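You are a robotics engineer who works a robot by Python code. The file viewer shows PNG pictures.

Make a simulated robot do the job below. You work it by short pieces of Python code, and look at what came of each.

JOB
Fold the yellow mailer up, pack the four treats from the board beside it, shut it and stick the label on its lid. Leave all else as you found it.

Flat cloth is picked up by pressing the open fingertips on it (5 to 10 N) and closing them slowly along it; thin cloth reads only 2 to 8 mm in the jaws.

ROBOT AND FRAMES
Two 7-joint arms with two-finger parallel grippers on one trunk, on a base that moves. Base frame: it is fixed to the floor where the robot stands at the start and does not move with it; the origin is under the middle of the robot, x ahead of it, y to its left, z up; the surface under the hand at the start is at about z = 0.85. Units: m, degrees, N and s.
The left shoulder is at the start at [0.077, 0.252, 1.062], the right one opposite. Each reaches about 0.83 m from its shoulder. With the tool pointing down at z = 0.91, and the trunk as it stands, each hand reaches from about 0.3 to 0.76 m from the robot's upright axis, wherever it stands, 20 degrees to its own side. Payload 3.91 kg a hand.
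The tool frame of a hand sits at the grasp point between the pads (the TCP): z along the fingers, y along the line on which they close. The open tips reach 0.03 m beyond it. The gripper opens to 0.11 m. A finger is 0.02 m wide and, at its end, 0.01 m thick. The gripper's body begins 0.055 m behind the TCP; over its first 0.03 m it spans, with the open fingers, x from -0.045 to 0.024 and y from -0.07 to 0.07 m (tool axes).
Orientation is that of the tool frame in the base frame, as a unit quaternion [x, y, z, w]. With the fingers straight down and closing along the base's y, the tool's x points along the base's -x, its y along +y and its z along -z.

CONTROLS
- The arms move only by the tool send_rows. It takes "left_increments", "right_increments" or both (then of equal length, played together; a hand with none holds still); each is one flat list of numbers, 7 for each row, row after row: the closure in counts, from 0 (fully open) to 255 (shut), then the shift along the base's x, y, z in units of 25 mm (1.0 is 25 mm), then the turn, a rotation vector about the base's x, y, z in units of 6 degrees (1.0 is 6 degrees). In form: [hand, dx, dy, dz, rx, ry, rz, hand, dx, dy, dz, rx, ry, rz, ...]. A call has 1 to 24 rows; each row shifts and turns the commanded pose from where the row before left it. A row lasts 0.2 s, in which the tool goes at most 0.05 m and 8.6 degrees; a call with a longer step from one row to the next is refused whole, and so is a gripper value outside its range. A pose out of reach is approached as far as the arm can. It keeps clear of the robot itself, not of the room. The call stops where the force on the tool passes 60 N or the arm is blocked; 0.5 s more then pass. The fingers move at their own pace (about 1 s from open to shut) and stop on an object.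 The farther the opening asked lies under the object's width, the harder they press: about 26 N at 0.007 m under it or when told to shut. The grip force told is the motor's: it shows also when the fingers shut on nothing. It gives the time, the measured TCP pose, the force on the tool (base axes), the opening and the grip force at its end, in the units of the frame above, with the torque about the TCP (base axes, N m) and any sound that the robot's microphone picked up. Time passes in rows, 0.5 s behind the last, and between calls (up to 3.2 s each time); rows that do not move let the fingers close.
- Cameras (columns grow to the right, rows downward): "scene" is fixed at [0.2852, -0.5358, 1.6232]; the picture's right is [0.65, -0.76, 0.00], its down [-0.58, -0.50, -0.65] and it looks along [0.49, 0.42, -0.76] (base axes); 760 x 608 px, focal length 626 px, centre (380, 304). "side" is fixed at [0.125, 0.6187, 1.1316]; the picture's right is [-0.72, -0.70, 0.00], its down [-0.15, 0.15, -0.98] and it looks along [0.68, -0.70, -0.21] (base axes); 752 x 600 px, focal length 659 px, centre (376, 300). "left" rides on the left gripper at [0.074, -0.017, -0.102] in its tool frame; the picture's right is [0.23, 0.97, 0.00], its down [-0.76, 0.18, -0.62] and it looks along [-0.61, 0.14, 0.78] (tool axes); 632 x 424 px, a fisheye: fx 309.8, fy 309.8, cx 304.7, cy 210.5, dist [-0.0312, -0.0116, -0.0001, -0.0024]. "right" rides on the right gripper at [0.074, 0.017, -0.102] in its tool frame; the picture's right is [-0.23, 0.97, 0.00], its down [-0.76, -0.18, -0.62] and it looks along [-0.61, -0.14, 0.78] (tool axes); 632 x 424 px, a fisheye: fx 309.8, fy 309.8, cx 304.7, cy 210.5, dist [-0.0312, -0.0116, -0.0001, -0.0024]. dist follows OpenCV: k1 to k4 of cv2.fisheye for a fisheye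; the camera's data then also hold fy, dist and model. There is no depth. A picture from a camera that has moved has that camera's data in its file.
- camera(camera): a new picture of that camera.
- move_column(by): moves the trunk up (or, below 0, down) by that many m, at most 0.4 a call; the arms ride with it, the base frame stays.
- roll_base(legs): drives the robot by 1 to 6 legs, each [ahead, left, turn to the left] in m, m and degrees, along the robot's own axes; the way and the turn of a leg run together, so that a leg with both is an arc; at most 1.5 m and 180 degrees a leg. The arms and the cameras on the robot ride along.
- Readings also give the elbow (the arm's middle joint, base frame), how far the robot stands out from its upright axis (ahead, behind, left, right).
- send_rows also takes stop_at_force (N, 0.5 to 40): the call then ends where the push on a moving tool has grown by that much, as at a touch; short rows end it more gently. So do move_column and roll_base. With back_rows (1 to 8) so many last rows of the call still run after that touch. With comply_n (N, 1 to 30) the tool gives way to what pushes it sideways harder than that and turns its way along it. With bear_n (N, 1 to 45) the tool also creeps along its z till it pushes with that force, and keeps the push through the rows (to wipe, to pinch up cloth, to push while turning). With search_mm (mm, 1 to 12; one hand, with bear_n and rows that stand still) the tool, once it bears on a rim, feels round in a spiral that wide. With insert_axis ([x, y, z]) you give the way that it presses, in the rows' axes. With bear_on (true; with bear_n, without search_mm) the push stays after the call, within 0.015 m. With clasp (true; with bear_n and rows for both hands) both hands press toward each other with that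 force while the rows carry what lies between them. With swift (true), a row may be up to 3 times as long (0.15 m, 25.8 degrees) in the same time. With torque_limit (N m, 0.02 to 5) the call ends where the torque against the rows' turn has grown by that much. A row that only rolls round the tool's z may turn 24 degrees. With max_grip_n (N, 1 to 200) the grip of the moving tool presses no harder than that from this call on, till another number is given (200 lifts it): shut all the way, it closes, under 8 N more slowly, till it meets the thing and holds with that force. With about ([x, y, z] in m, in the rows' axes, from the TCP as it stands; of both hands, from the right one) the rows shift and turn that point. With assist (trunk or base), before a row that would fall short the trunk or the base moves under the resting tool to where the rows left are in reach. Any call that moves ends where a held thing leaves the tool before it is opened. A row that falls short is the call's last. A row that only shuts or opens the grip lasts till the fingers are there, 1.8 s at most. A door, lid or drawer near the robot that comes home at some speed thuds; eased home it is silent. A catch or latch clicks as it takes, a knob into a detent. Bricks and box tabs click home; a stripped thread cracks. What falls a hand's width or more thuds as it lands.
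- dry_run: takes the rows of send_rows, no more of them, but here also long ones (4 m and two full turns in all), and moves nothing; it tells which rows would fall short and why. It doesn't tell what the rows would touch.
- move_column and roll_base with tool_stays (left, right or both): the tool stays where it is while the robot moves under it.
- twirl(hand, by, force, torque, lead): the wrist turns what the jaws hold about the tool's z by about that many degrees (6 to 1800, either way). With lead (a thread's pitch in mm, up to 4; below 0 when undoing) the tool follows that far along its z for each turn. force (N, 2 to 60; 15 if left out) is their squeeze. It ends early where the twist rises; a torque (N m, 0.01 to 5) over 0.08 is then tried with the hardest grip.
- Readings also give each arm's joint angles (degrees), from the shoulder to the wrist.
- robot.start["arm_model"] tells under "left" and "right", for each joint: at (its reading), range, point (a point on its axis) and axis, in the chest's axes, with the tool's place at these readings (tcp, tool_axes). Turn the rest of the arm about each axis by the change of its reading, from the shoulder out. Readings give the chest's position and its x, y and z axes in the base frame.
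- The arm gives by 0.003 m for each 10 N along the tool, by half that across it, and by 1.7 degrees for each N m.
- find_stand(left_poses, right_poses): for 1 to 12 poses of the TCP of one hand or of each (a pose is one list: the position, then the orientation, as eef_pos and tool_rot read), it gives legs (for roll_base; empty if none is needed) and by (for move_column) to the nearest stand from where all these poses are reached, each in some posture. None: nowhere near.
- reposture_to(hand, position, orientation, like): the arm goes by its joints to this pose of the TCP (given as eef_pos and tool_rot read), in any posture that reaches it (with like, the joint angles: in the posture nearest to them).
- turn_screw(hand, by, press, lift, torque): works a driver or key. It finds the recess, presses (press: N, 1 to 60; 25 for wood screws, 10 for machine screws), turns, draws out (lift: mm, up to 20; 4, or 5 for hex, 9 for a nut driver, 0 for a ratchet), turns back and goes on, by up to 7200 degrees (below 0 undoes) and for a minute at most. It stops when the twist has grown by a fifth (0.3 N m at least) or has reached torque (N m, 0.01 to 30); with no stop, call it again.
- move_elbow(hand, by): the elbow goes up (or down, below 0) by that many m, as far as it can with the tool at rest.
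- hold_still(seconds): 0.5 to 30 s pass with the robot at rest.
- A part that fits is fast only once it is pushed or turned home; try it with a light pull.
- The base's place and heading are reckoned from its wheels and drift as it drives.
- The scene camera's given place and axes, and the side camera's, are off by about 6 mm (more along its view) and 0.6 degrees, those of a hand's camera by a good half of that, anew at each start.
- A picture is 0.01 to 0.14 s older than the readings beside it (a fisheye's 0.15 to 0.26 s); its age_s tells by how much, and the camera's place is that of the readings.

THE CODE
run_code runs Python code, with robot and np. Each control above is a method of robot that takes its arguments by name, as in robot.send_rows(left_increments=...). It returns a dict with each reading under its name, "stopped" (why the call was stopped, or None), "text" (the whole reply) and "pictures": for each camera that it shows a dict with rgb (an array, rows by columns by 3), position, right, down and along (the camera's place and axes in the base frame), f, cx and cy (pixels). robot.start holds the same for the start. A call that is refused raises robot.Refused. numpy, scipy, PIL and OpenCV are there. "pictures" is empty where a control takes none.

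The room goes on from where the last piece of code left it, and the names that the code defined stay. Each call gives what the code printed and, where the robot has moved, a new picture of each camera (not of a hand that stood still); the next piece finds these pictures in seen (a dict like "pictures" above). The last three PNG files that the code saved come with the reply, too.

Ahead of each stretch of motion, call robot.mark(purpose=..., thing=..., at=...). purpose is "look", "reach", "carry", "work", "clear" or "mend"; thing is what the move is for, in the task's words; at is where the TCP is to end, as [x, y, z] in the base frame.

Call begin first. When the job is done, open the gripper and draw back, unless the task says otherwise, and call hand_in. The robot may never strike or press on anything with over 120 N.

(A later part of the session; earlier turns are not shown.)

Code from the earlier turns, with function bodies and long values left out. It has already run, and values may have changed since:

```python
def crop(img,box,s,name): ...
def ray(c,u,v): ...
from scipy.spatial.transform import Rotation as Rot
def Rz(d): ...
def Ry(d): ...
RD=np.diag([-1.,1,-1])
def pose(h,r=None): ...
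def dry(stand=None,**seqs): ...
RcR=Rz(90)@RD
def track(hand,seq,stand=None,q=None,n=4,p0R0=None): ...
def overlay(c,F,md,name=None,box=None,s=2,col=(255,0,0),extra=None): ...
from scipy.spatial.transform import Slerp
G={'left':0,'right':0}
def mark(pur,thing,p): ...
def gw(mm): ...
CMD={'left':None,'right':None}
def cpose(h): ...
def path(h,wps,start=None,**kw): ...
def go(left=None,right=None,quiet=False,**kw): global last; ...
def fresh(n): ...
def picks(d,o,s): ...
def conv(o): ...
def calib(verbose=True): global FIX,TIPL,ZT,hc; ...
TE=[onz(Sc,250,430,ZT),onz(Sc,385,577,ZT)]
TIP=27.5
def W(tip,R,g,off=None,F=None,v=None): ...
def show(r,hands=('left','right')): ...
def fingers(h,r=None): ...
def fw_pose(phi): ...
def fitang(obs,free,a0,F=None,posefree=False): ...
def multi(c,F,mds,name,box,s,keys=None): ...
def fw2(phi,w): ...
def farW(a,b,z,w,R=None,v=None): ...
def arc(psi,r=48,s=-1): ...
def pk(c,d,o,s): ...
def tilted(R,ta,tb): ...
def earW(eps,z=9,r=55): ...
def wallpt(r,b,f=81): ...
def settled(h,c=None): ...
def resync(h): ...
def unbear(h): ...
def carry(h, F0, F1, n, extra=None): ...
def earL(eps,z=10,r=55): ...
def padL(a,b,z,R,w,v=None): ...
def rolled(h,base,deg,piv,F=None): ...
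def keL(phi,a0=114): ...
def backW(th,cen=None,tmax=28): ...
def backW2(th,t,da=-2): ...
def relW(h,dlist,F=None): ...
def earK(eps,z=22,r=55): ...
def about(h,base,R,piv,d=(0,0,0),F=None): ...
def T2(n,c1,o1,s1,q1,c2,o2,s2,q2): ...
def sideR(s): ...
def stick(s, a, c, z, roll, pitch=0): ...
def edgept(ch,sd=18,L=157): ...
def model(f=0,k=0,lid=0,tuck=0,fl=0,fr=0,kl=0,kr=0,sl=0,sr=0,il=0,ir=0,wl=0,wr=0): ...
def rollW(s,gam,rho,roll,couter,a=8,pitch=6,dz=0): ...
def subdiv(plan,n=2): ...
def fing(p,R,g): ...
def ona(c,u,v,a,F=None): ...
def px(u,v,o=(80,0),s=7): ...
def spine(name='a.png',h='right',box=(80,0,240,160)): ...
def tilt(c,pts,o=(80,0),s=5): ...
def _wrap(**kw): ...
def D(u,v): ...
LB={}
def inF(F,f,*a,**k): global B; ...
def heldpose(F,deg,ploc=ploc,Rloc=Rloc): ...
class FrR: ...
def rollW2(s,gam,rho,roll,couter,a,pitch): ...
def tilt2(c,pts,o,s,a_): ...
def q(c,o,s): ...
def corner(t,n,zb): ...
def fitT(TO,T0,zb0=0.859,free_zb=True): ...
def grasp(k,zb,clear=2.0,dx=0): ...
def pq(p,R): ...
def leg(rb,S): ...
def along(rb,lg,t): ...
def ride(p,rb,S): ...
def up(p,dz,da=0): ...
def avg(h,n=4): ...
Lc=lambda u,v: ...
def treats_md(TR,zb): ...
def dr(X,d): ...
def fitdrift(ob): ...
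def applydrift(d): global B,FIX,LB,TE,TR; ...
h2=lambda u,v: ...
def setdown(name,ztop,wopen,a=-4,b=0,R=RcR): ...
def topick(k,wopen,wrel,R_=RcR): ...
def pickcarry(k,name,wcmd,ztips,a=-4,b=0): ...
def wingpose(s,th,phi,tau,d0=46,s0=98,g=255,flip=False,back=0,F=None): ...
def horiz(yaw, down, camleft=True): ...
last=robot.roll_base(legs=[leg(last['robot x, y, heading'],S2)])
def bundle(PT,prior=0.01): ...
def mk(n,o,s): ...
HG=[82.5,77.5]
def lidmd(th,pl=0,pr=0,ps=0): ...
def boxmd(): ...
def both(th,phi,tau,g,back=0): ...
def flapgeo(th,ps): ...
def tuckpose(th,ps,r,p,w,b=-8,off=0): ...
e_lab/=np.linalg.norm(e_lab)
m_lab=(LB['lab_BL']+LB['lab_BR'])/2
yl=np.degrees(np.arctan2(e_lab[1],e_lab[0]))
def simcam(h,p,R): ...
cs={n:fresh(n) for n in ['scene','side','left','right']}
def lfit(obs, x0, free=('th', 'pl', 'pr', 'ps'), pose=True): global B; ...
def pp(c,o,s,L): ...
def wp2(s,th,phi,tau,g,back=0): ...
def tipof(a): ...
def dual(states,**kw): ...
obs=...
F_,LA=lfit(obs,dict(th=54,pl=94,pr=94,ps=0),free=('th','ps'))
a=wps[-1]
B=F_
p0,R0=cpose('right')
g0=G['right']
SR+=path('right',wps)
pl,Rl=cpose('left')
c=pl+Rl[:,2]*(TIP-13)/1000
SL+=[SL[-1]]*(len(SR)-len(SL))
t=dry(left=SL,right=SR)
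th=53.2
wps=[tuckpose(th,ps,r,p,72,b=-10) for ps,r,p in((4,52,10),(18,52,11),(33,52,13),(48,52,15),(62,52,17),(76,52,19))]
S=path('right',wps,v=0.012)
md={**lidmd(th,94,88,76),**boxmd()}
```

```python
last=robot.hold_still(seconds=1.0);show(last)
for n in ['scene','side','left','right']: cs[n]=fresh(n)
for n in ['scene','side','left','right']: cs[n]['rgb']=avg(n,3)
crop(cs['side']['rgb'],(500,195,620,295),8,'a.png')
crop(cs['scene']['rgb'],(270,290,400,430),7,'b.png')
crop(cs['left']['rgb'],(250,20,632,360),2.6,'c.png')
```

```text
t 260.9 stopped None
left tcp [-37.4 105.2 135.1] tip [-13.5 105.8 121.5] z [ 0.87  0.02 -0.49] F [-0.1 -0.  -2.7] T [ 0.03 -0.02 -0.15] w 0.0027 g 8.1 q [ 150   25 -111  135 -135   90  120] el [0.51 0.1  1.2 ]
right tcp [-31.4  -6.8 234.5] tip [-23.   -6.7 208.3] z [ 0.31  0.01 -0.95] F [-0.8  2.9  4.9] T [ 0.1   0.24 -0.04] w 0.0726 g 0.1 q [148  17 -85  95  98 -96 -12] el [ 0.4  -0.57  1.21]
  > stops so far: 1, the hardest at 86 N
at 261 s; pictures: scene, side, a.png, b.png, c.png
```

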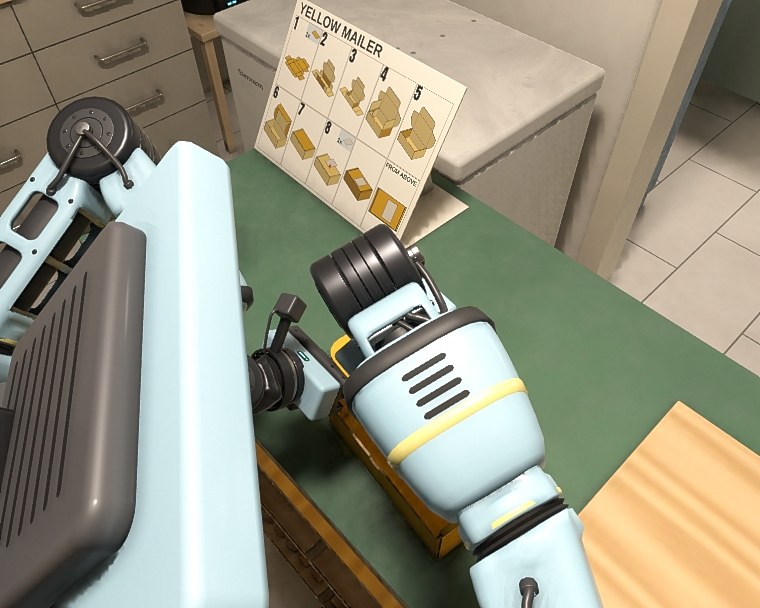

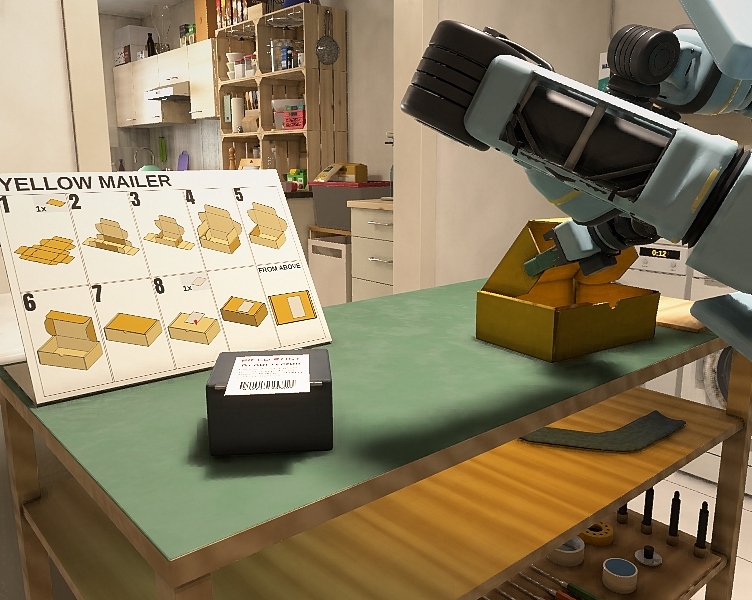

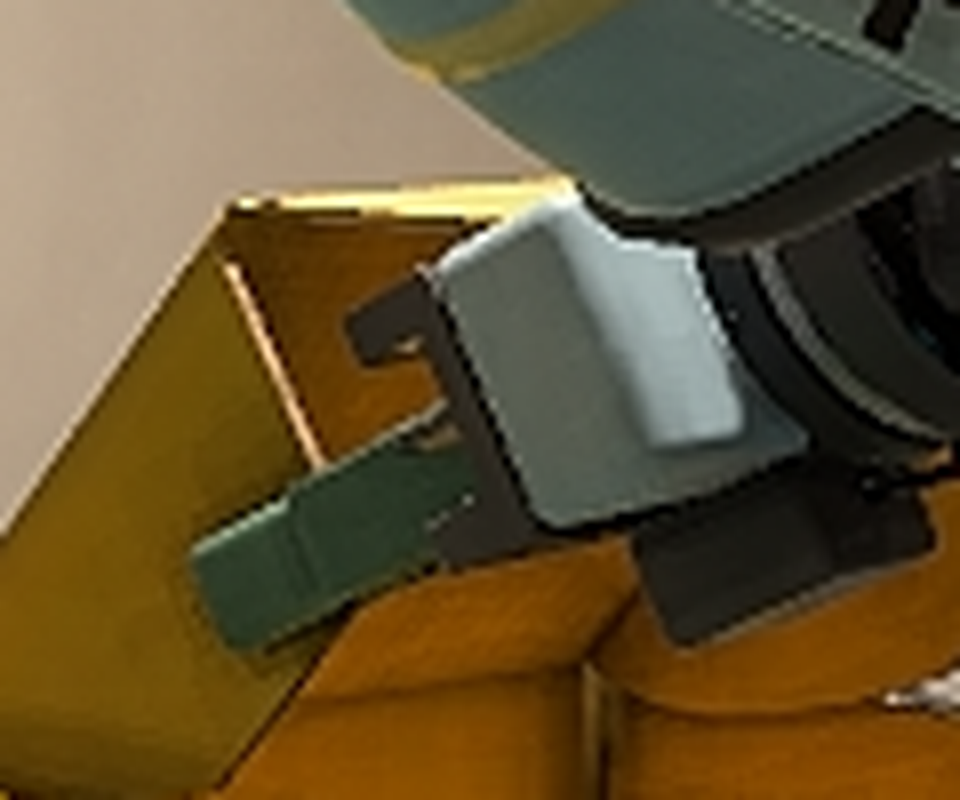

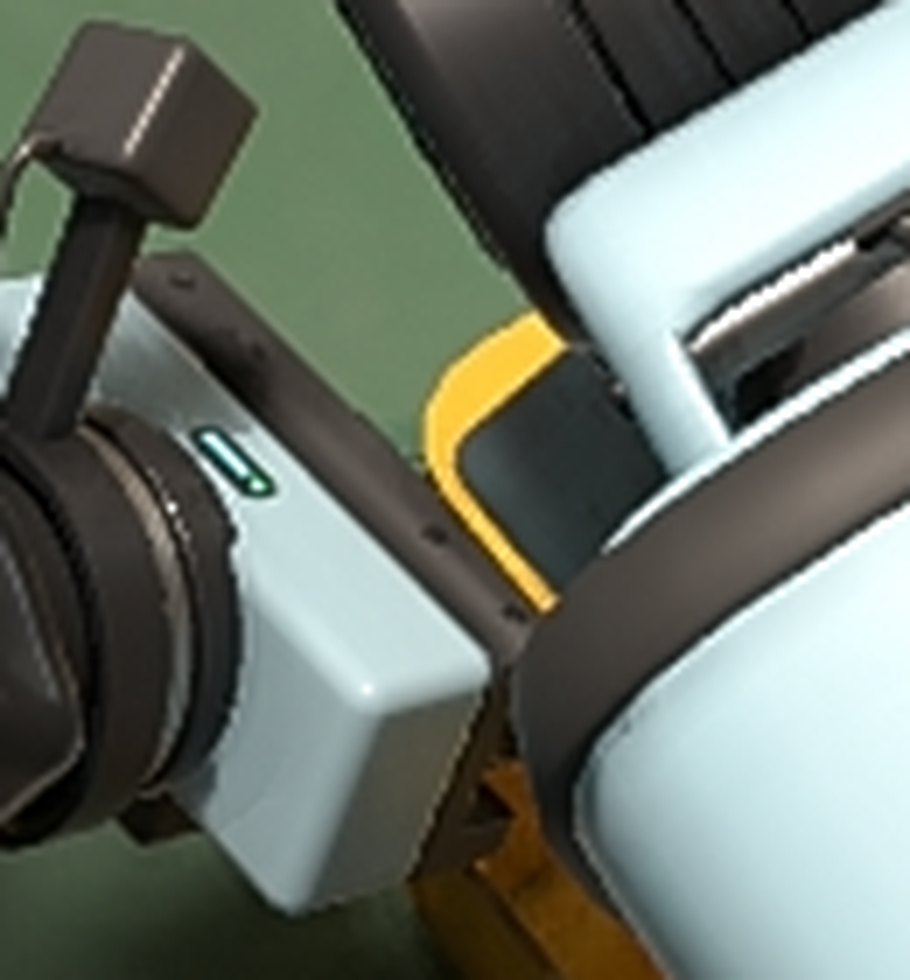

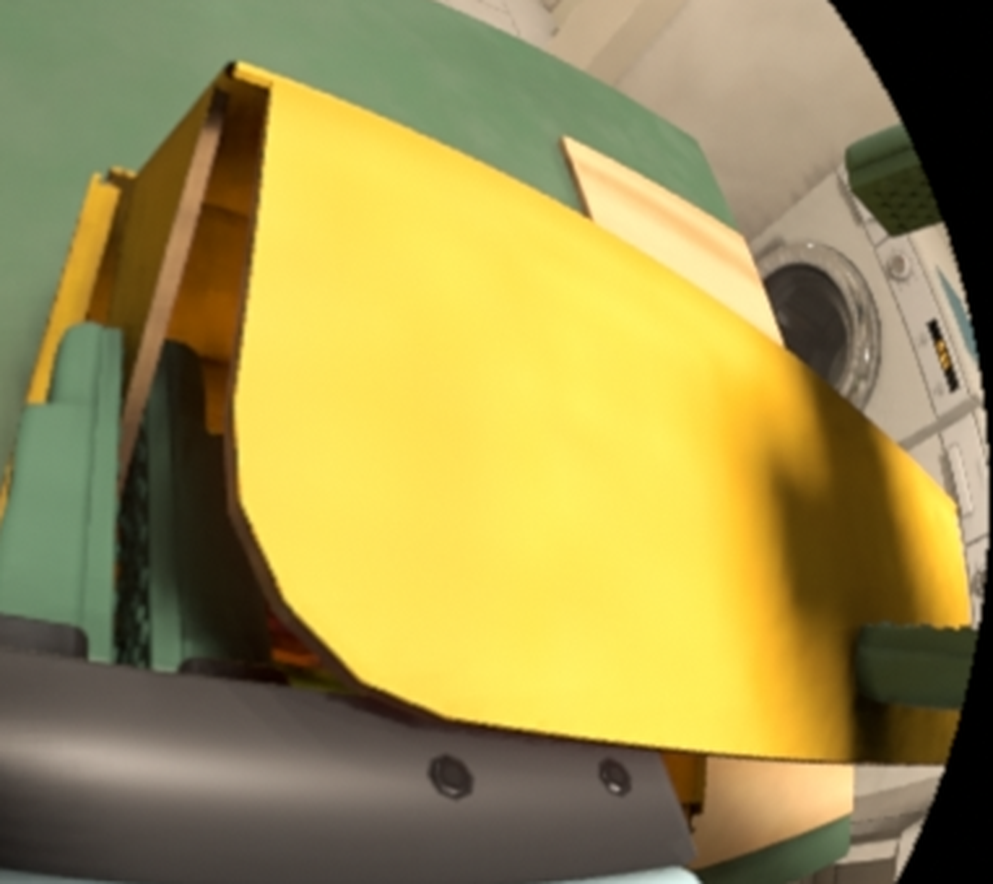

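```python
pl,Rl=pose('left')
def onplane(c,uv,p0,n):
    d=ray(c,*uv) if ray.__code__.co_argcount==3 else ray(c,uv)
    d=np.ravel(d);return c['position']+d*((p0-c['position'])@n)/(d@n)
for nm,(u,v) in dict(railfront=(345,318),railfront2=(365,365),railback=(422,268),tipTop=(190,552),tipBot=(240,655),lowrail=(442,570)).items():
    y=0.07 if 'rail' in nm else 0.011
    sgn=np.sign(Rl[:,1]@B.R[:,1])
    X=onplane(cs['side'],(500+u/8-.5,195+v/8-.5),pl+Rl[:,1]*sgn*y,Rl[:,1])
    print(nm,'tool',(Rl.T@(X-pl)*1000).round(1),'box',B.inv(X).round(1))
obs=pp('side',(500,195),8,[('lid',3,228,207)])+pp('side',(440,140),3.5,[('side1',1,126,694),('side1',0,396,778),('front',1,750,688),('top1',2,128,526)])+pp('left',(250,20),2.6,[('lid',3,232,68),('tuck',7,270,85),('tuck',0,955,505)])+pp('right',(0,0),1.6,[('lid',3,519,449),('lid',0,432,312)])
F_,LA=lfit(obs,dict(th=52,pl=94,pr=88,ps=53),free=('th',))
h,t,n=flapgeo(LA['th'],0);print('crease',h)
# flap outline from the left camera for several flap angles
for ps in(48,52,56,60):
    h,t,n=flapgeo(LA['th'],ps);p0=F_.p((h[0]+1.25*n[0],0,h[1]+1.25*n[1]));nn=F_.R@np.array([n[0],0,n[1]])
    out=[]
    for u,v in((240,500),(280,595),(360,682),(450,716),(660,748),(850,764)):
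        X=F_.inv(onplane(cs['left'],(250+u/2.6-.5,20+v/2.6-.5),p0,nn));out.append((round(float((X[[0,2]]-h)@t),1),round(float(X[1]),1)))
    for u,v in((425,410),(435,490),(548,615)):
        X=F_.inv(onplane(cs['scene'],(270+u/7-.5,290+v/7-.5),p0,nn));out.append(('s',round(float((X[[0,2]]-h)@t),1),round(float(X[1]),1)))
    print(ps,out)
print(F_.inv(fingers('right')).round(1))
```

```text
railfront tool [ 21.9 -70.  -71.5] box [-92.1 174.8 186.6]
railfront2 tool [ 13.7 -70.  -71.5] box [-96.2 174.3 179.4]
railback tool [ 22.6 -70.  -88.7] box [-106.8  174.5  195.7]
tipTop tool [ 12.6 -11.   25.1] box [-10.  117.5 133.2]
tipBot tool [ -8.2 -11.   23.4] box [-21.6 116.2 116. ]
lowrail tool [-21.1 -70.  -69.9] box [-112.   172.3  148.4]
shift [2.  0.3 0. ] -1.17 {'th': 51.0, 'pl': 94.0, 'pr': 88.0, 'ps': 53.0} [-1.3  2.8  0.9  0.8 -1.3  1.2 -2.3  1.6  1.7  2.7  1.9  0.8 -1.  -1.5
  0.8 -0.4  0.6 -3.6  2.5 -6.3]
crease [ -9.95049155 191.78869853]
48 [(57.0, 102.3), (63.7, 98.2), (69.1, 90.9), (70.5, 82.4), (70.8, 55.7), (70.9, 6.8), ('s', 63.9, 95.7), ('s', 71.6, 81.1), ('s', 70.7, 50.3)]
52 [(55.0, 101.1), (62.1, 96.6), (67.8, 88.5), (69.3, 79.1), (69.6, 49.9), (69.7, -3.5), ('s', 62.2, 98.6), ('s', 69.8, 84.2), ('s', 68.9, 53.1)]
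56 [(53.5, 100.0), (60.9, 95.0), (66.9, 86.1), (68.5, 75.9), (68.8, 44.3), (68.9, -13.5), ('s', 60.9, 101.3), ('s', 68.4, 87.2), ('s', 67.5, 55.7)]
60 [(52.2, 99.0), (59.9, 93.5), (66.3, 83.7), (68.1, 72.8), (68.4, 38.7), (68.5, -23.4), ('s', 59.9, 103.9), ('s', 67.3, 90.0), ('s', 66.4, 58.3)]
[[-60.6   1.9 197. ]
 [-68.2   1.7 194.5]
 [-60.2 -18.1 196.8]
 [-67.8 -18.3 194.4]
 [ 10.5   3.1 219.8]
 [ 18.1   3.3 222.2]
 [ 10.9 -16.9 219.6]
 [ 18.5 -16.7 222. ]]
at 261 s; pictures: none, as the robot has not moved
```

```python
B=F_;th=51.0
_lidmd=lidmd
def lidmd(th,pl=0,pr=0,ps=0):
    out=_lidmd(th,pl,pr,ps);t=np.radians(th);u=np.array([-np.cos(t),0,np.sin(t)]);n=np.array([-np.sin(t),0,-np.cos(t)]);h=np.array([HG[0],0,HG[1]]);e=np.array([0,1.,0])
    tv=u*np.cos(np.radians(ps))+n*np.sin(np.radians(ps))
    out['tuck']=np.array([h+147*u+tv*a+e*b for a,b in((0,-102),(55,-101),(65,-93),(69.5,-80),(69.5,80),(65,93),(55,101),(0,102))]);return out
CMD['left']=None;CMD['right']=None
pl,Rl=cpose('left');c=pl+Rl[:,2]*(TIP-13)/1000
SL=[]
for k in(1.5,4,6.5,8.5,9.5):
    Q=B.R@Ry(-k)@B.R.T;SL.append((c+Q@(pl-c),Q@Rl,255))
pr_,Rr=cpose('right')
wps=[tuckpose(th,ps,r,p,72,b=-7.5) for ps,r,p in((60,51,18),(70,51.5,18.5),(80,52,19.5))]
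SR=[(pr_,Rr,G['right'])]*5+path('right',wps,v=0.007)
SL+=[SL[-1]]*(len(SR)-len(SL))
print([tuple(int(v) for v in tipof(a).round()) for a in SR])
a=SL[-1];print('corner',B.inv(a[0]+a[1]@np.array([.024,0,-.055])).round(1),flapgeo(th,0)[0])
t=dry(left=SL,right=SR);print(t)
if 'every row is in reach' in t:
    mark('work','yellow mailer (fold the tuck flap)',SR[-1][0])
    go(left=SL,right=SR+[SR[-1]]*2)
    for n in ['scene','side','left','right']: cs[n]=fresh(n)
    md={**lidmd(th,94,88,80),**boxmd()}
    overlay(cs['side'],B,md,'a.png',box=(440,140,720,380),s=3.5)
    overlay(cs['left'],B,md,'b.png',s=1.6)
    overlay(cs['right'],B,md,'c.png',s=1.6)
```

```text
[(-25, -8, 208), (-25, -8, 208), (-25, -8, 208), (-25, -8, 208), (-25, -8, 208), (-25, -7, 205), (-26, -7, 199), (-25, -8, 194), (-24, -8, 188), (-22, -8, 183), (-21, -8, 180)]
corner [-86.  103.5 174.3] [-10.01009748 191.74045633]
every row is in reach
t 263.6 stopped None
left tcp [-42.  104.9 133.4] tip [-16.2 106.  124. ] z [ 0.94  0.04 -0.34] F [-0.4  0.2 -7.2] T [ 0.1  -0.04 -0.09] w 0.0027 g 7.9 q [ 148   23 -115  137 -147   97  125] el [0.52 0.09 1.19]
right tcp [-31.5  -9.8 207.5] tip [-22.3  -9.9 181.6] z [ 0.34 -0.   -0.94] F [-0.2  0.1  8.9] T [-0.02  0.2   0.01] w 0.0718 g 0.0 q [146  17 -87  99  94 -94  -8] el [ 0.4  -0.57  1.2 ]
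  > stops so far: 1, the hardest at 86 N
at 264 s; pictures: scene, right, left, side, a.png, b.png, c.png
```

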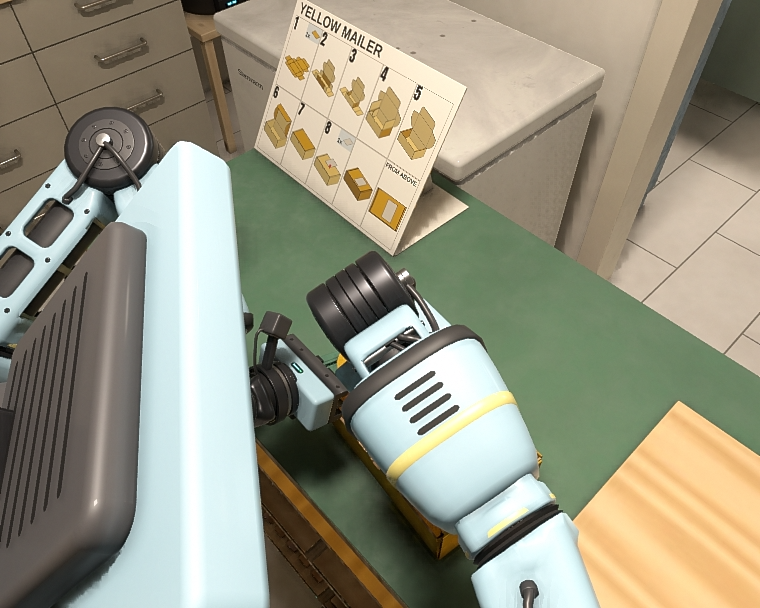

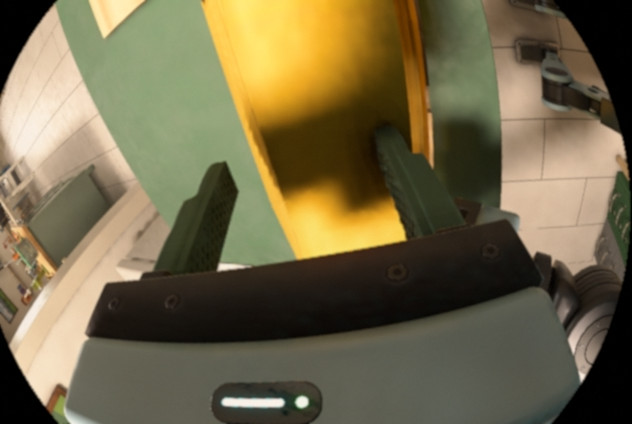

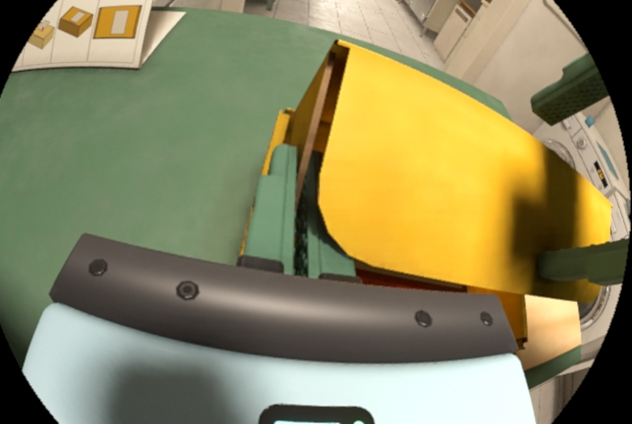

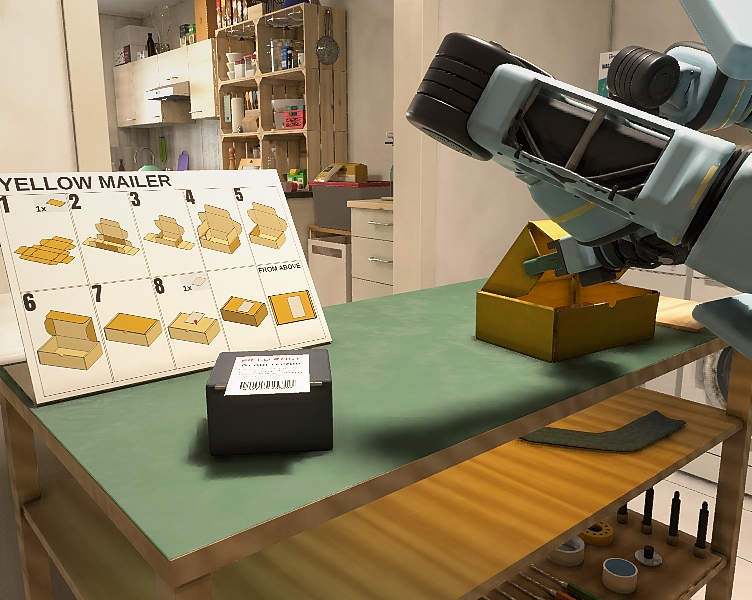

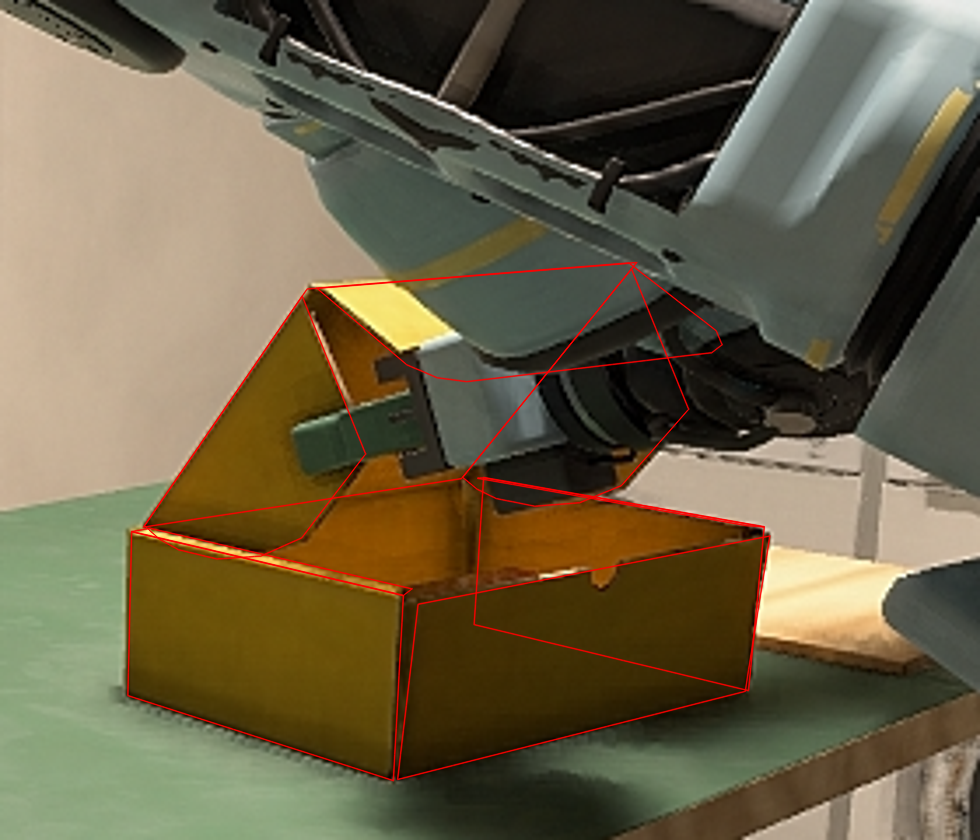

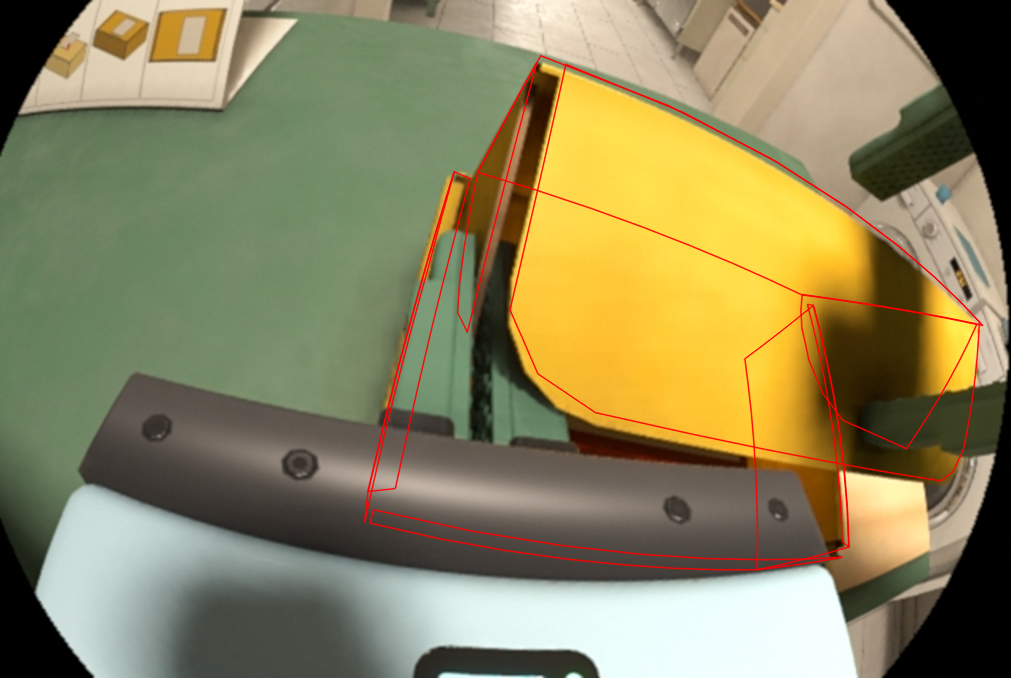

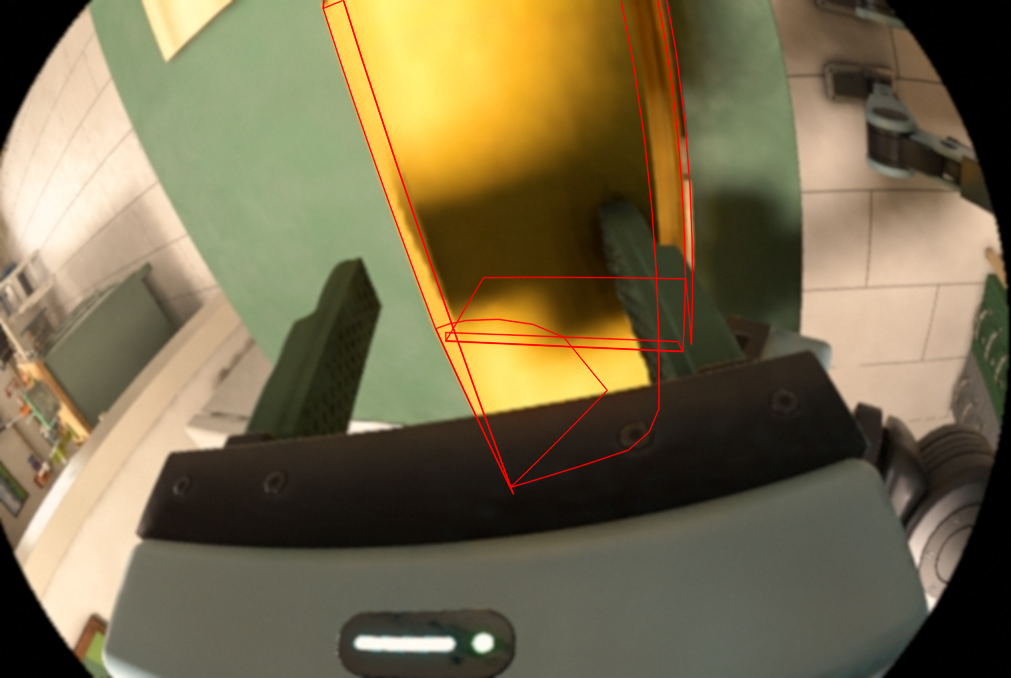

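```python
obs=pp('side',(440,140),3.5,[('lid',3,309,290),('side1',1,127,694),('side1',0,395,778),('front',1,749,689),('top1',2,130,528)])+pp('left',(0,0),1.6,[('lid',3,541,68),('tuck',7,560,74),('tuck',0,977,331),('tuck',4,612,426),('tuck',6,512,322),('top1',2,449,178)])+pp('right',(0,0),1.6,[('lid',0,434,335)])
F_,LA=lfit(obs,dict(th=50,pl=94,pr=88,ps=78),free=('th','ps'))
print(F_.inv(fingers('right')).round(1)[[0,4]],flapgeo(LA['th'],LA['ps']))
def grasp(th,ps,r,q,sq=0,b=-8,F=None,info=False):
    h,t,n=flapgeo(th,ps);a=np.radians(th);u=np.array([-np.cos(a),np.sin(a)]);no=np.array([np.sin(a),np.cos(a)])
    Pf=h+t*r+n*1.25;Pr=h-u*q+no*1.25;c=Pf-Pr;p=np.degrees(np.arctan2(-c[1],-c[0]));w=np.linalg.norm(c)-2-sq;m=(Pf+Pr)/2
    if info: print('th %.0f ps %.0f pitch %.1f w %.1f front'%(th,ps,p,w),Pf.round(1),'rear',Pr.round(1),'flap tip',(h+t*69.5).round(1))
    return W((m[0],b,m[1]),Ry(-p)@RcR,gw(w),F=F)
for q in(25,30,35,40):
    a=grasp(50,83,51,q,F=F_,info=True);print(dry(right=path('right',[a])));track('right',[a])
seq=[grasp(t_,p_,50,32,F=F_,info=True) for t_,p_ in((50,83),(45,92),(38,99),(30,100),(25,100),(21,100),(18,100))]
track('right',seq)
print([ (j['range']) for j in robot.start['arm_model']['right']['joints']] if 'joints' in robot.start['arm_model']['right'] else robot.start['arm_model']['right'])
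```

```text
shift [-0.2  0.3  0. ] 0.06 {'th': 49.9, 'pl': 94.0, 'pr': 88.0, 'ps': 70.8} [ 0.9  1.8  0.3  0.9 -0.7  1.4 -1.9  1.2  0.7  1.8 -2.5 -1.   0.8  0.3
  0.7 -1.6 -0.8  2.9  1.  -1.   2.3 -3.2  0.9 -3.4]
[[-56.8  -0.2 169.1]
 [ 12.7  -0.2 194. ]] (array([-12.12737328, 189.99293412]), array([-0.93418204, -0.35679674]), array([-0.35679674,  0.93418204]))
th 50 ps 83 pitch 7.9 w 59.1 front [-55.4 163.4] rear [  5.  171.8] flap tip [-70.3 152.3]
every row is in reach
r [146  16 -90  91 105 -94 -14] err 0mm 0.0 elbow [ 0.41 -0.57  1.19] wrist [ 0.56 -0.3   1.24]
th 50 ps 83 pitch 4.1 w 61.9 front [-55.4 163.4] rear [  8.3 167.9] flap tip [-70.3 152.3]
every row is in reach
r [146  15 -92  87 109 -94 -17] err 0mm 0.0 elbow [ 0.41 -0.56  1.19] wrist [ 0.57 -0.3   1.24]
th 50 ps 83 pitch 0.6 w 64.9 front [-55.4 163.4] rear [ 11.5 164.1] flap tip [-70.3 152.3]
every row is in reach
r [146  14 -93  83 112 -95 -19] err 0mm 0.0 elbow [ 0.41 -0.56  1.2 ] wrist [ 0.59 -0.31  1.23]
th 50 ps 83 pitch -2.5 w 68.2 front [-55.4 163.4] rear [ 14.7 160.3] flap tip [-70.3 152.3]
every row is in reach
r [146  13 -95  80 115 -96 -22] err 0mm 0.0 elbow [ 0.41 -0.55  1.2 ] wrist [ 0.6  -0.31  1.23]
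th 50 ps 83 pitch 2.2 w 62.2 front [-54.6 163.9] rear [  9.5 166.4] flap tip [-70.3 152.3]
th 45 ps 92 pitch 13.4 w 58.2 front [-56.5 145.7] rear [  2.1 159.7] flap tip [-68.8 130.6]
th 38 ps 99 pitch 25.4 w 54.8 front [-58.7 124.9] rear [ -7.4 149.3] flap tip [-67.  107.2]
th 30 ps 100 pitch 34.2 w 54.3 front [-63.1 104.4] rear [-16.5 136.1] flap tip [-68.6  85.7]
th 25 ps 100 pitch 39.2 w 54.3 front [-64.9  91.7] rear [-21.2 127.2] flap tip [-68.7  72.5]
th 21 ps 100 pitch 43.2 w 54.3 front [-65.5  81.3] rear [-24.4 119.9] flap tip [-68.  62.]
th 18 ps 100 pitch 46.2 w 54.3 front [-65.5  73.6] rear [-26.5 114.2] flap tip [-67.   54.1]
r [146  14 -93  85 111 -95 -18] err 0mm 0.0 elbow [ 0.41 -0.56  1.2 ] wrist [ 0.58 -0.3   1.24]
r [147  17 -92  97 100 -90 -10] err 0mm 0.0 elbow [ 0.4  -0.57  1.2 ] wrist [ 0.53 -0.3   1.22]
r [145  19 -92 109  86 -88   1] err 0mm 0.0 elbow [ 0.4  -0.58  1.19] wrist [ 0.49 -0.29  1.19]
r [144  19 -95 117  76 -88  10] err 0mm 0.0 elbow [ 0.4  -0.58  1.18] wrist [ 0.45 -0.28  1.15]
r [144  18 -97 122  69 -89  15] err 0mm 0.0 elbow [ 0.41 -0.58  1.18] wrist [ 0.43 -0.28  1.13]
r [143  17 -99 124  64 -90  20] err 0mm 0.0 elbow [ 0.41 -0.58  1.18] wrist [ 0.42 -0.27  1.11]
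r [ 143   16 -101  126   60  -91   23] err 0mm 0.0 elbow [ 0.41 -0.57  1.17] wrist [ 0.41 -0.27  1.1 ]
{'at': [15.86, 114.05, 21.19, 111.12, 112.67, -84.75, 27.93], 'range': [[-66.0, 170.0], [-23.0, 147.0], [-147.0, 147.0], [2.0, 144.0], [-164.0, 164.0], [-115.0, 115.0], [-172.0, 172.0]], 'point': [[0.02, -0.182, 0.0], [0.02, -0.252, 0.0], [0.0089, -0.3432, 0.0391], [0.0071, -0.5515, 0.1476], [0.0907, -0.5296, 0.2034], [0.2562, -0.4321, 0.2854], [0.2856, -0.4321, 0.2389]], 'axis': [[0.0, -1.0, 0.0], [-0.9619, 0.0, -0.2733], [-0.1114, -0.9132, 0.392], [-0.5804, 0.38, 0.7203], [0.7926, 0.4665, 0.3926], [0.3961, -0.8835, 0.2501], [0.5341, 0.0001, -0.8454]], 'slides': [False, False, False, False, False, False, False], 'tcp': [0.3577, -0.4321, 0.1248], 'tool_axes': [[-0.8454, -0.0001, -0.5341], [-0.0001, 1.0, 0.0001], [0.5341, 0.0001, -0.8454]]}
at 264 s; pictures: scene, side
```

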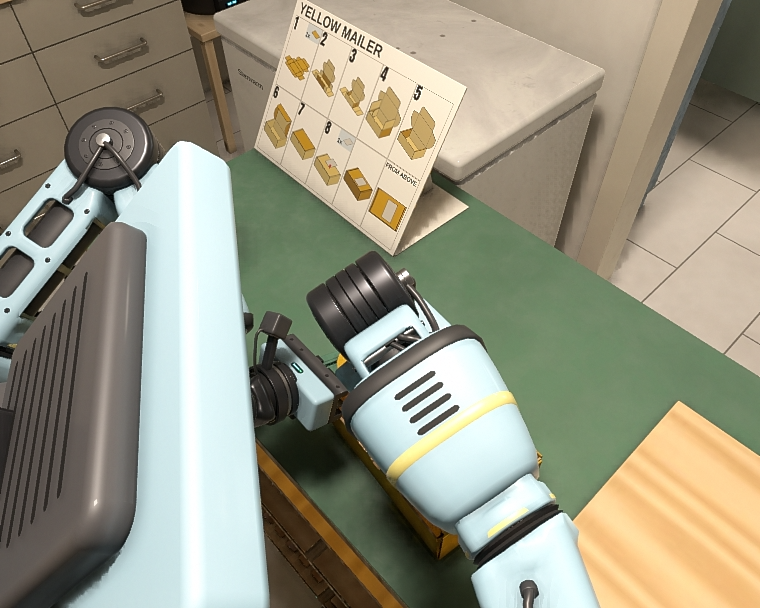

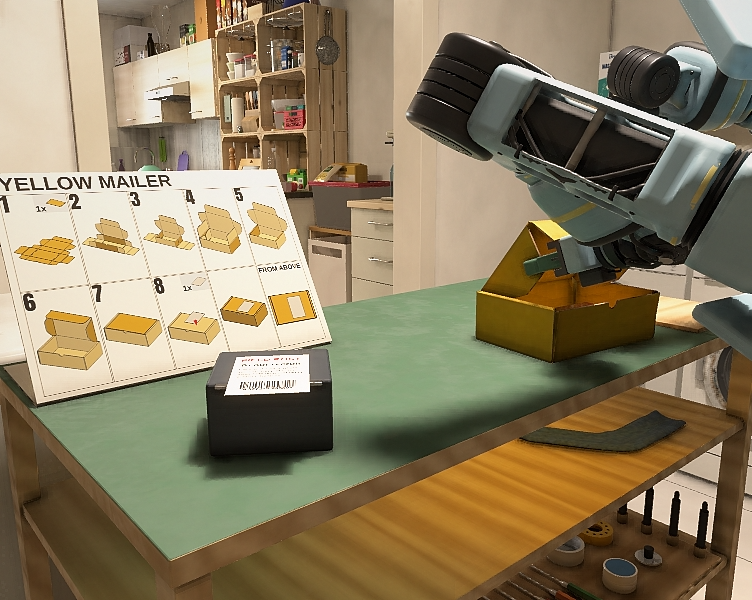

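```python
B=F_;th=49.9;BR=-9
def gpts(th,ps,r,q,dl=0):
    h,t,n=flapgeo(th,ps);a=np.radians(th);u=np.array([-np.cos(a),np.sin(a)]);no=np.array([np.sin(a),np.cos(a)])
    Pf=h+t*r+n*1.25;Pr=h-u*q+no*(1.25-dl);c=Pf-Pr
    return Pf,Pr,np.degrees(np.arctan2(-c[1],-c[0])),np.linalg.norm(c)-2
def byfront(Pf,p,w): return W((Pf[0],BR,Pf[1]),Ry(-p)@RcR,gw(w),(0,w/2+1,TIP))
def byrear(Pr,p,w): return W((Pr[0],BR,Pr[1]),Ry(-p)@RcR,gw(w),(0,-w/2-1,TIP))
pc,Rc=cpose('right');f0=B.inv(pc+Rc@np.array([0,.037,.0275]));print('cmd front tip',f0.round(1))
Pf,Pr,p1,w1=gpts(th,84,50,32,2.5);print(Pf,Pr,p1,w1)
SR=[]
for k,w in zip((0.12,0.32,0.54,0.74,0.9,1,1,1),(72,67,67,w1,w1,w1,w1,w1)):
    SR.append(byfront(f0[[0,2]]*(1-k)+Pf*k,19.5*(1-k)+p1*k,w))
print([tuple(v for v in tipof(a).round(1)) for a in SR][-1],dry(right=SR))
mark('work','yellow mailer (hold the lid and its tuck flap)',SR[-1][0])
go(right=SR)
print(B.inv(fingers('right')).round(1)[[0,4]])
for n in ['scene','side','left','right']: cs[n]=fresh(n)
md={**lidmd(th,94,88,82),**boxmd()}
overlay(cs['side'],B,md,'a.png',box=(440,140,720,380),s=3.5)
overlay(cs['left'],B,md,'b.png',s=1.6)
overlay(cs['right'],B,md,'c.png',s=1.6)
```

```text
cmd front tip [-55.9  -7.8 167.6]
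[-54.28998905 162.94657163] [  7.46963083 164.66080657] 1.5899258418623476 59.78340593243975
(np.float64(-23.4), np.float64(-9.0), np.float64(163.8)) every row is in reach
t 265.3 stopped None
left tcp [-43.3 104.2 133.7] tip [-17.4 105.3 124.3] z [ 0.94  0.04 -0.34] F [ -1.6  -2.1 -11.1] T [ 0.19 -0.17 -0.06] w 0.003 g 8.9 q [ 148   22 -115  137 -147   97  125] el [0.52 0.09 1.19]
right tcp [-25.5 -10.6 197.4] tip [-23.9 -10.6 169.9] z [ 0.06  0.   -1.  ] F [ 1.6  1.6 18.4] T [ 0.02 -0.41  0.01] w 0.0622 g 5.4 q [143  14 -86  86 106 -99 -17] el [ 0.41 -0.56  1.17]
  > stops so far: 1, the hardest at 86 N
[[-56.   -0.7 168.1]
 [  8.1  -0.4 171.8]]
at 265 s; pictures: scene, right, side, a.png, b.png, c.png
```

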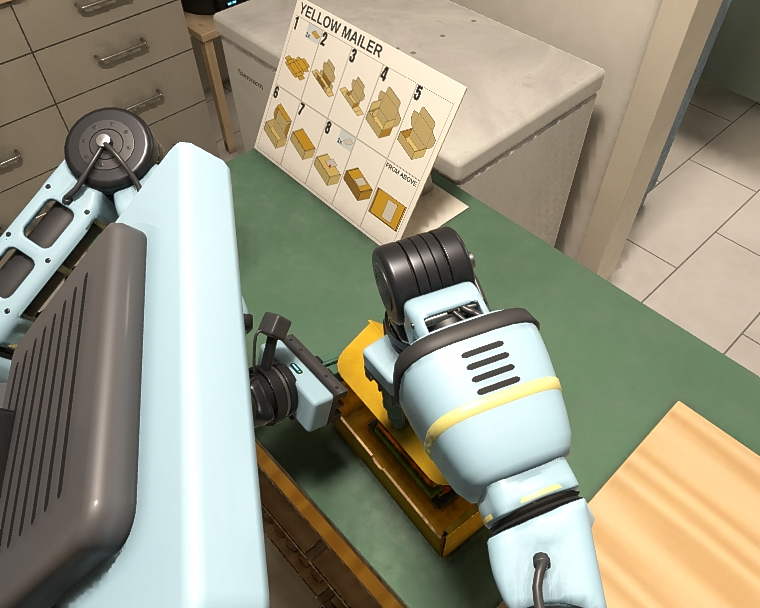

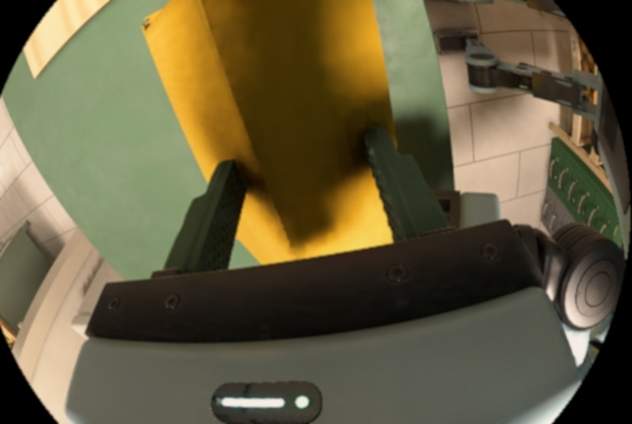

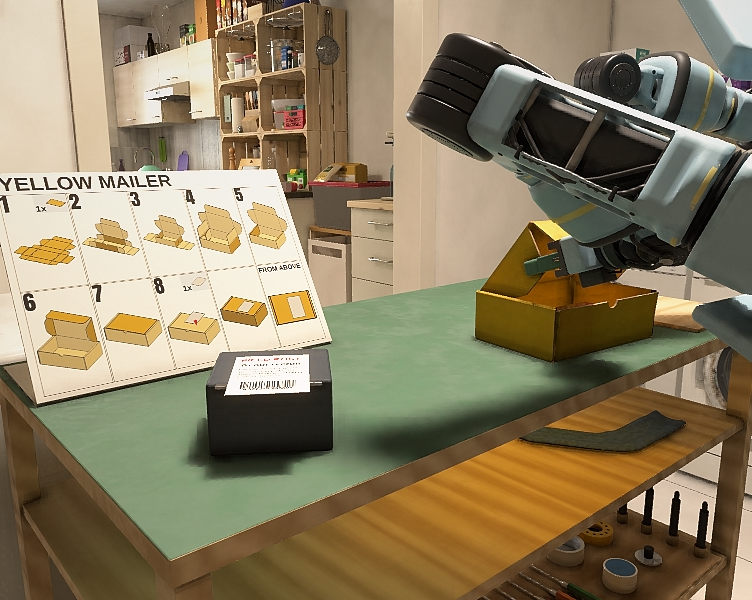

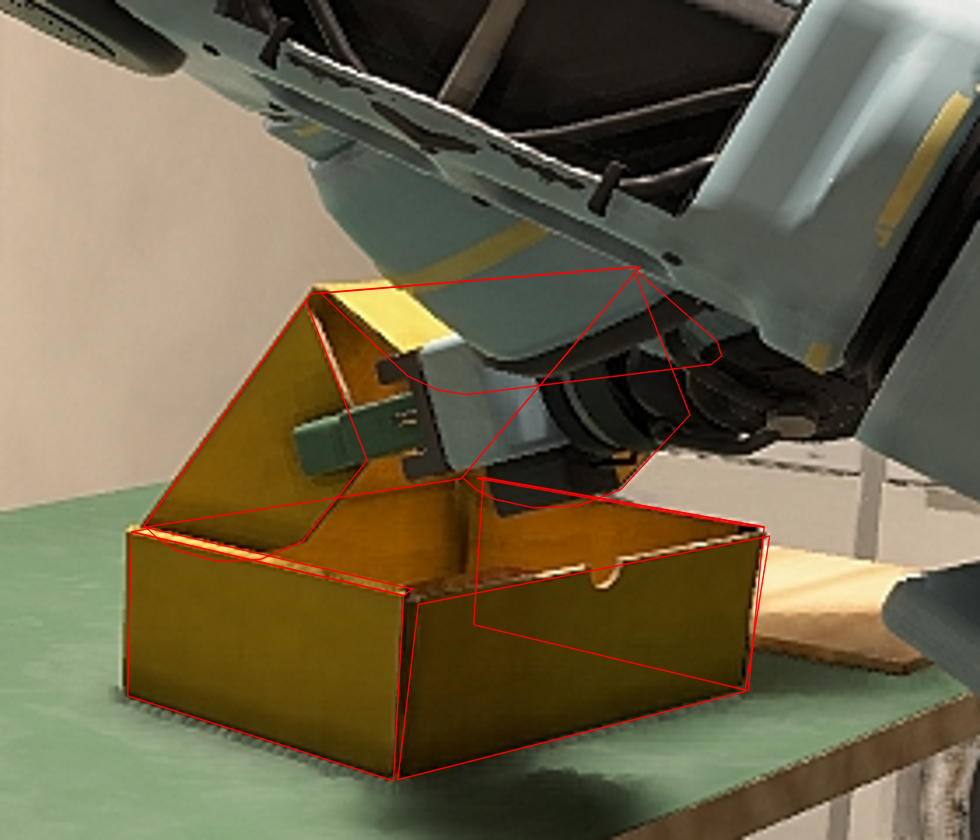

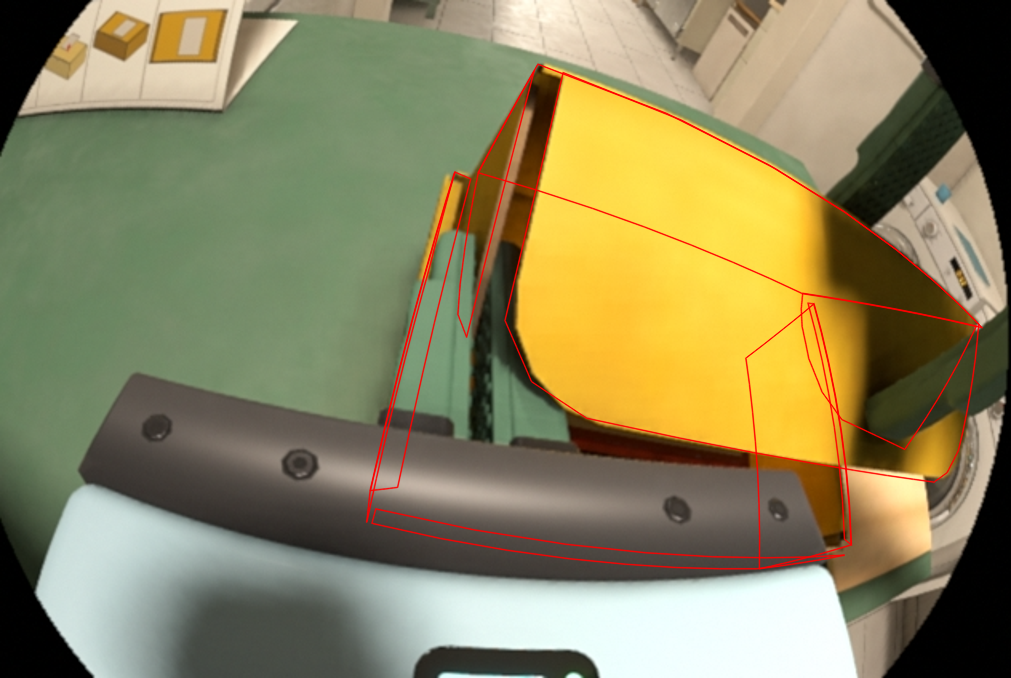

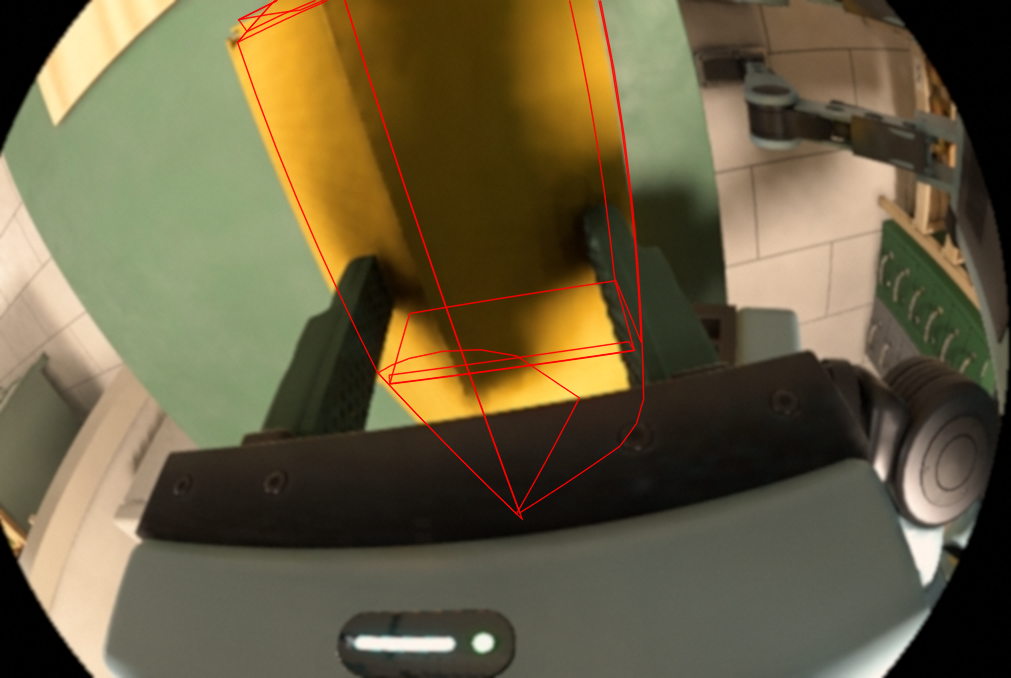

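```python
cs['scene']['rgb']=avg('scene',3)
overlay(cs['scene'],B,md,'a.png',box=(310,300,530,570),s=4)
print(LB.keys(),m_lab,e_lab,yl,TE)
Rlab=horiz(yl,10);print((B.R.T@Rlab).round(2))
pl,Rl=cpose('left')
pre=(m_lab-Rlab[:,2]*0.075+[0,0,0.002],Rlab,gw(30))
print(B.inv(pre[0]).round())
sl=Slerp([0,1],Rot.from_matrix([Rl,Rlab]))
print(np.degrees(Rot.from_matrix(Rlab@Rl.T).magnitude()))
w1_=(pl+B.R@np.array([-.036,0,-.002]),Rl,gw(12))
wps=[w1_,W((-60,190,140),B.R.T@sl(0.12).as_matrix(),gw(12)),W((-75,300,160),B.R.T@sl(0.35).as_matrix(),gw(12)),W((-135,470,160),B.R.T@sl(0.75).as_matrix(),gw(20)),W((-185,590,125),B.R.T@Rlab,gw(30)),pre]
S=path('left',wps);print(len(S));track('left',S[::2]+S[-1:]);print(dry(left=S[:24]))
```

```text
dict_keys(['lab_TL', 'lab_TR', 'lab_BL', 'd_TL', 'd_TR', 'd_BL', 'lab_BR', 'd_BR', 'bar_R', 'bar_L']) [0.5841747  0.29335997 0.92511336] [ 0.76737527 -0.64119825  0.        ] -39.88122787371461 [array([ 0.47465742, -0.1000708 ,  0.85291342]), array([ 0.45530796, -0.37135502,  0.85291342])]
[[ 0.48  0.15  0.86]
 [ 0.88 -0.08 -0.48]
 [ 0.    0.98 -0.17]]
[-206.  616.   87.]
83.74490184582213
17
l [ 147   21 -114  141 -145  103  128] err 0mm 0.0 elbow [0.52 0.08 1.19] wrist [ 0.39 -0.16  1.05]
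l [ 144   39 -110  144 -151   99  123] err 40mm 6.8 elbow [0.5  0.18 1.15] wrist [ 0.42 -0.1   1.07]
l [ 136   70  -96  144 -150   81  111] err 89mm 13.1 elbow [0.4  0.32 1.09] wrist [0.46 0.01 1.09]
l [ 135   95  -92  144 -139   55  102] err 83mm 10.8 elbow [0.27 0.37 1.06] wrist [0.45 0.12 1.1 ]
l [ 133  113  -90  144 -114   34   82] err 25mm 3.0 elbow [0.17 0.37 1.04] wrist [0.42 0.19 1.09]
l [134 124 -92 136 -69  30  44] err 0mm 0.0 elbow [0.11 0.36 1.03] wrist [0.4  0.27 1.08]
l [136 129 -95 122 -40  41  21] err 0mm 0.0 elbow [0.08 0.35 1.01] wrist [0.39 0.36 1.06]
l [ 135  129 -100  106  -23   53   10] err 0mm 0.0 elbow [0.08 0.35 1.01] wrist [0.38 0.44 1.02]
l [ 134  126 -108   99  -15   54   -2] err 0mm 0.0 elbow [0.1  0.35 1.02] wrist [0.38 0.46 0.97]
l [ 133  126 -108   99  -15   54   -2] err 0mm 0.0 elbow [0.1  0.35 1.02] wrist [0.38 0.46 0.97]
left hand would fall short: row 2, 3, 4, 5, 6, 7, 8, 9, 10, 11, 12, 13, 14, 15, 16 (row 2: joint 4 at its end (1 is at the shoulder); short by 0.006 m and 1.0 degrees; another posture of the arm reaches the last pose; with assist the robot looks for a place from which the rows are in reach)
at 265 s; pictures: scene, side, a.png
```

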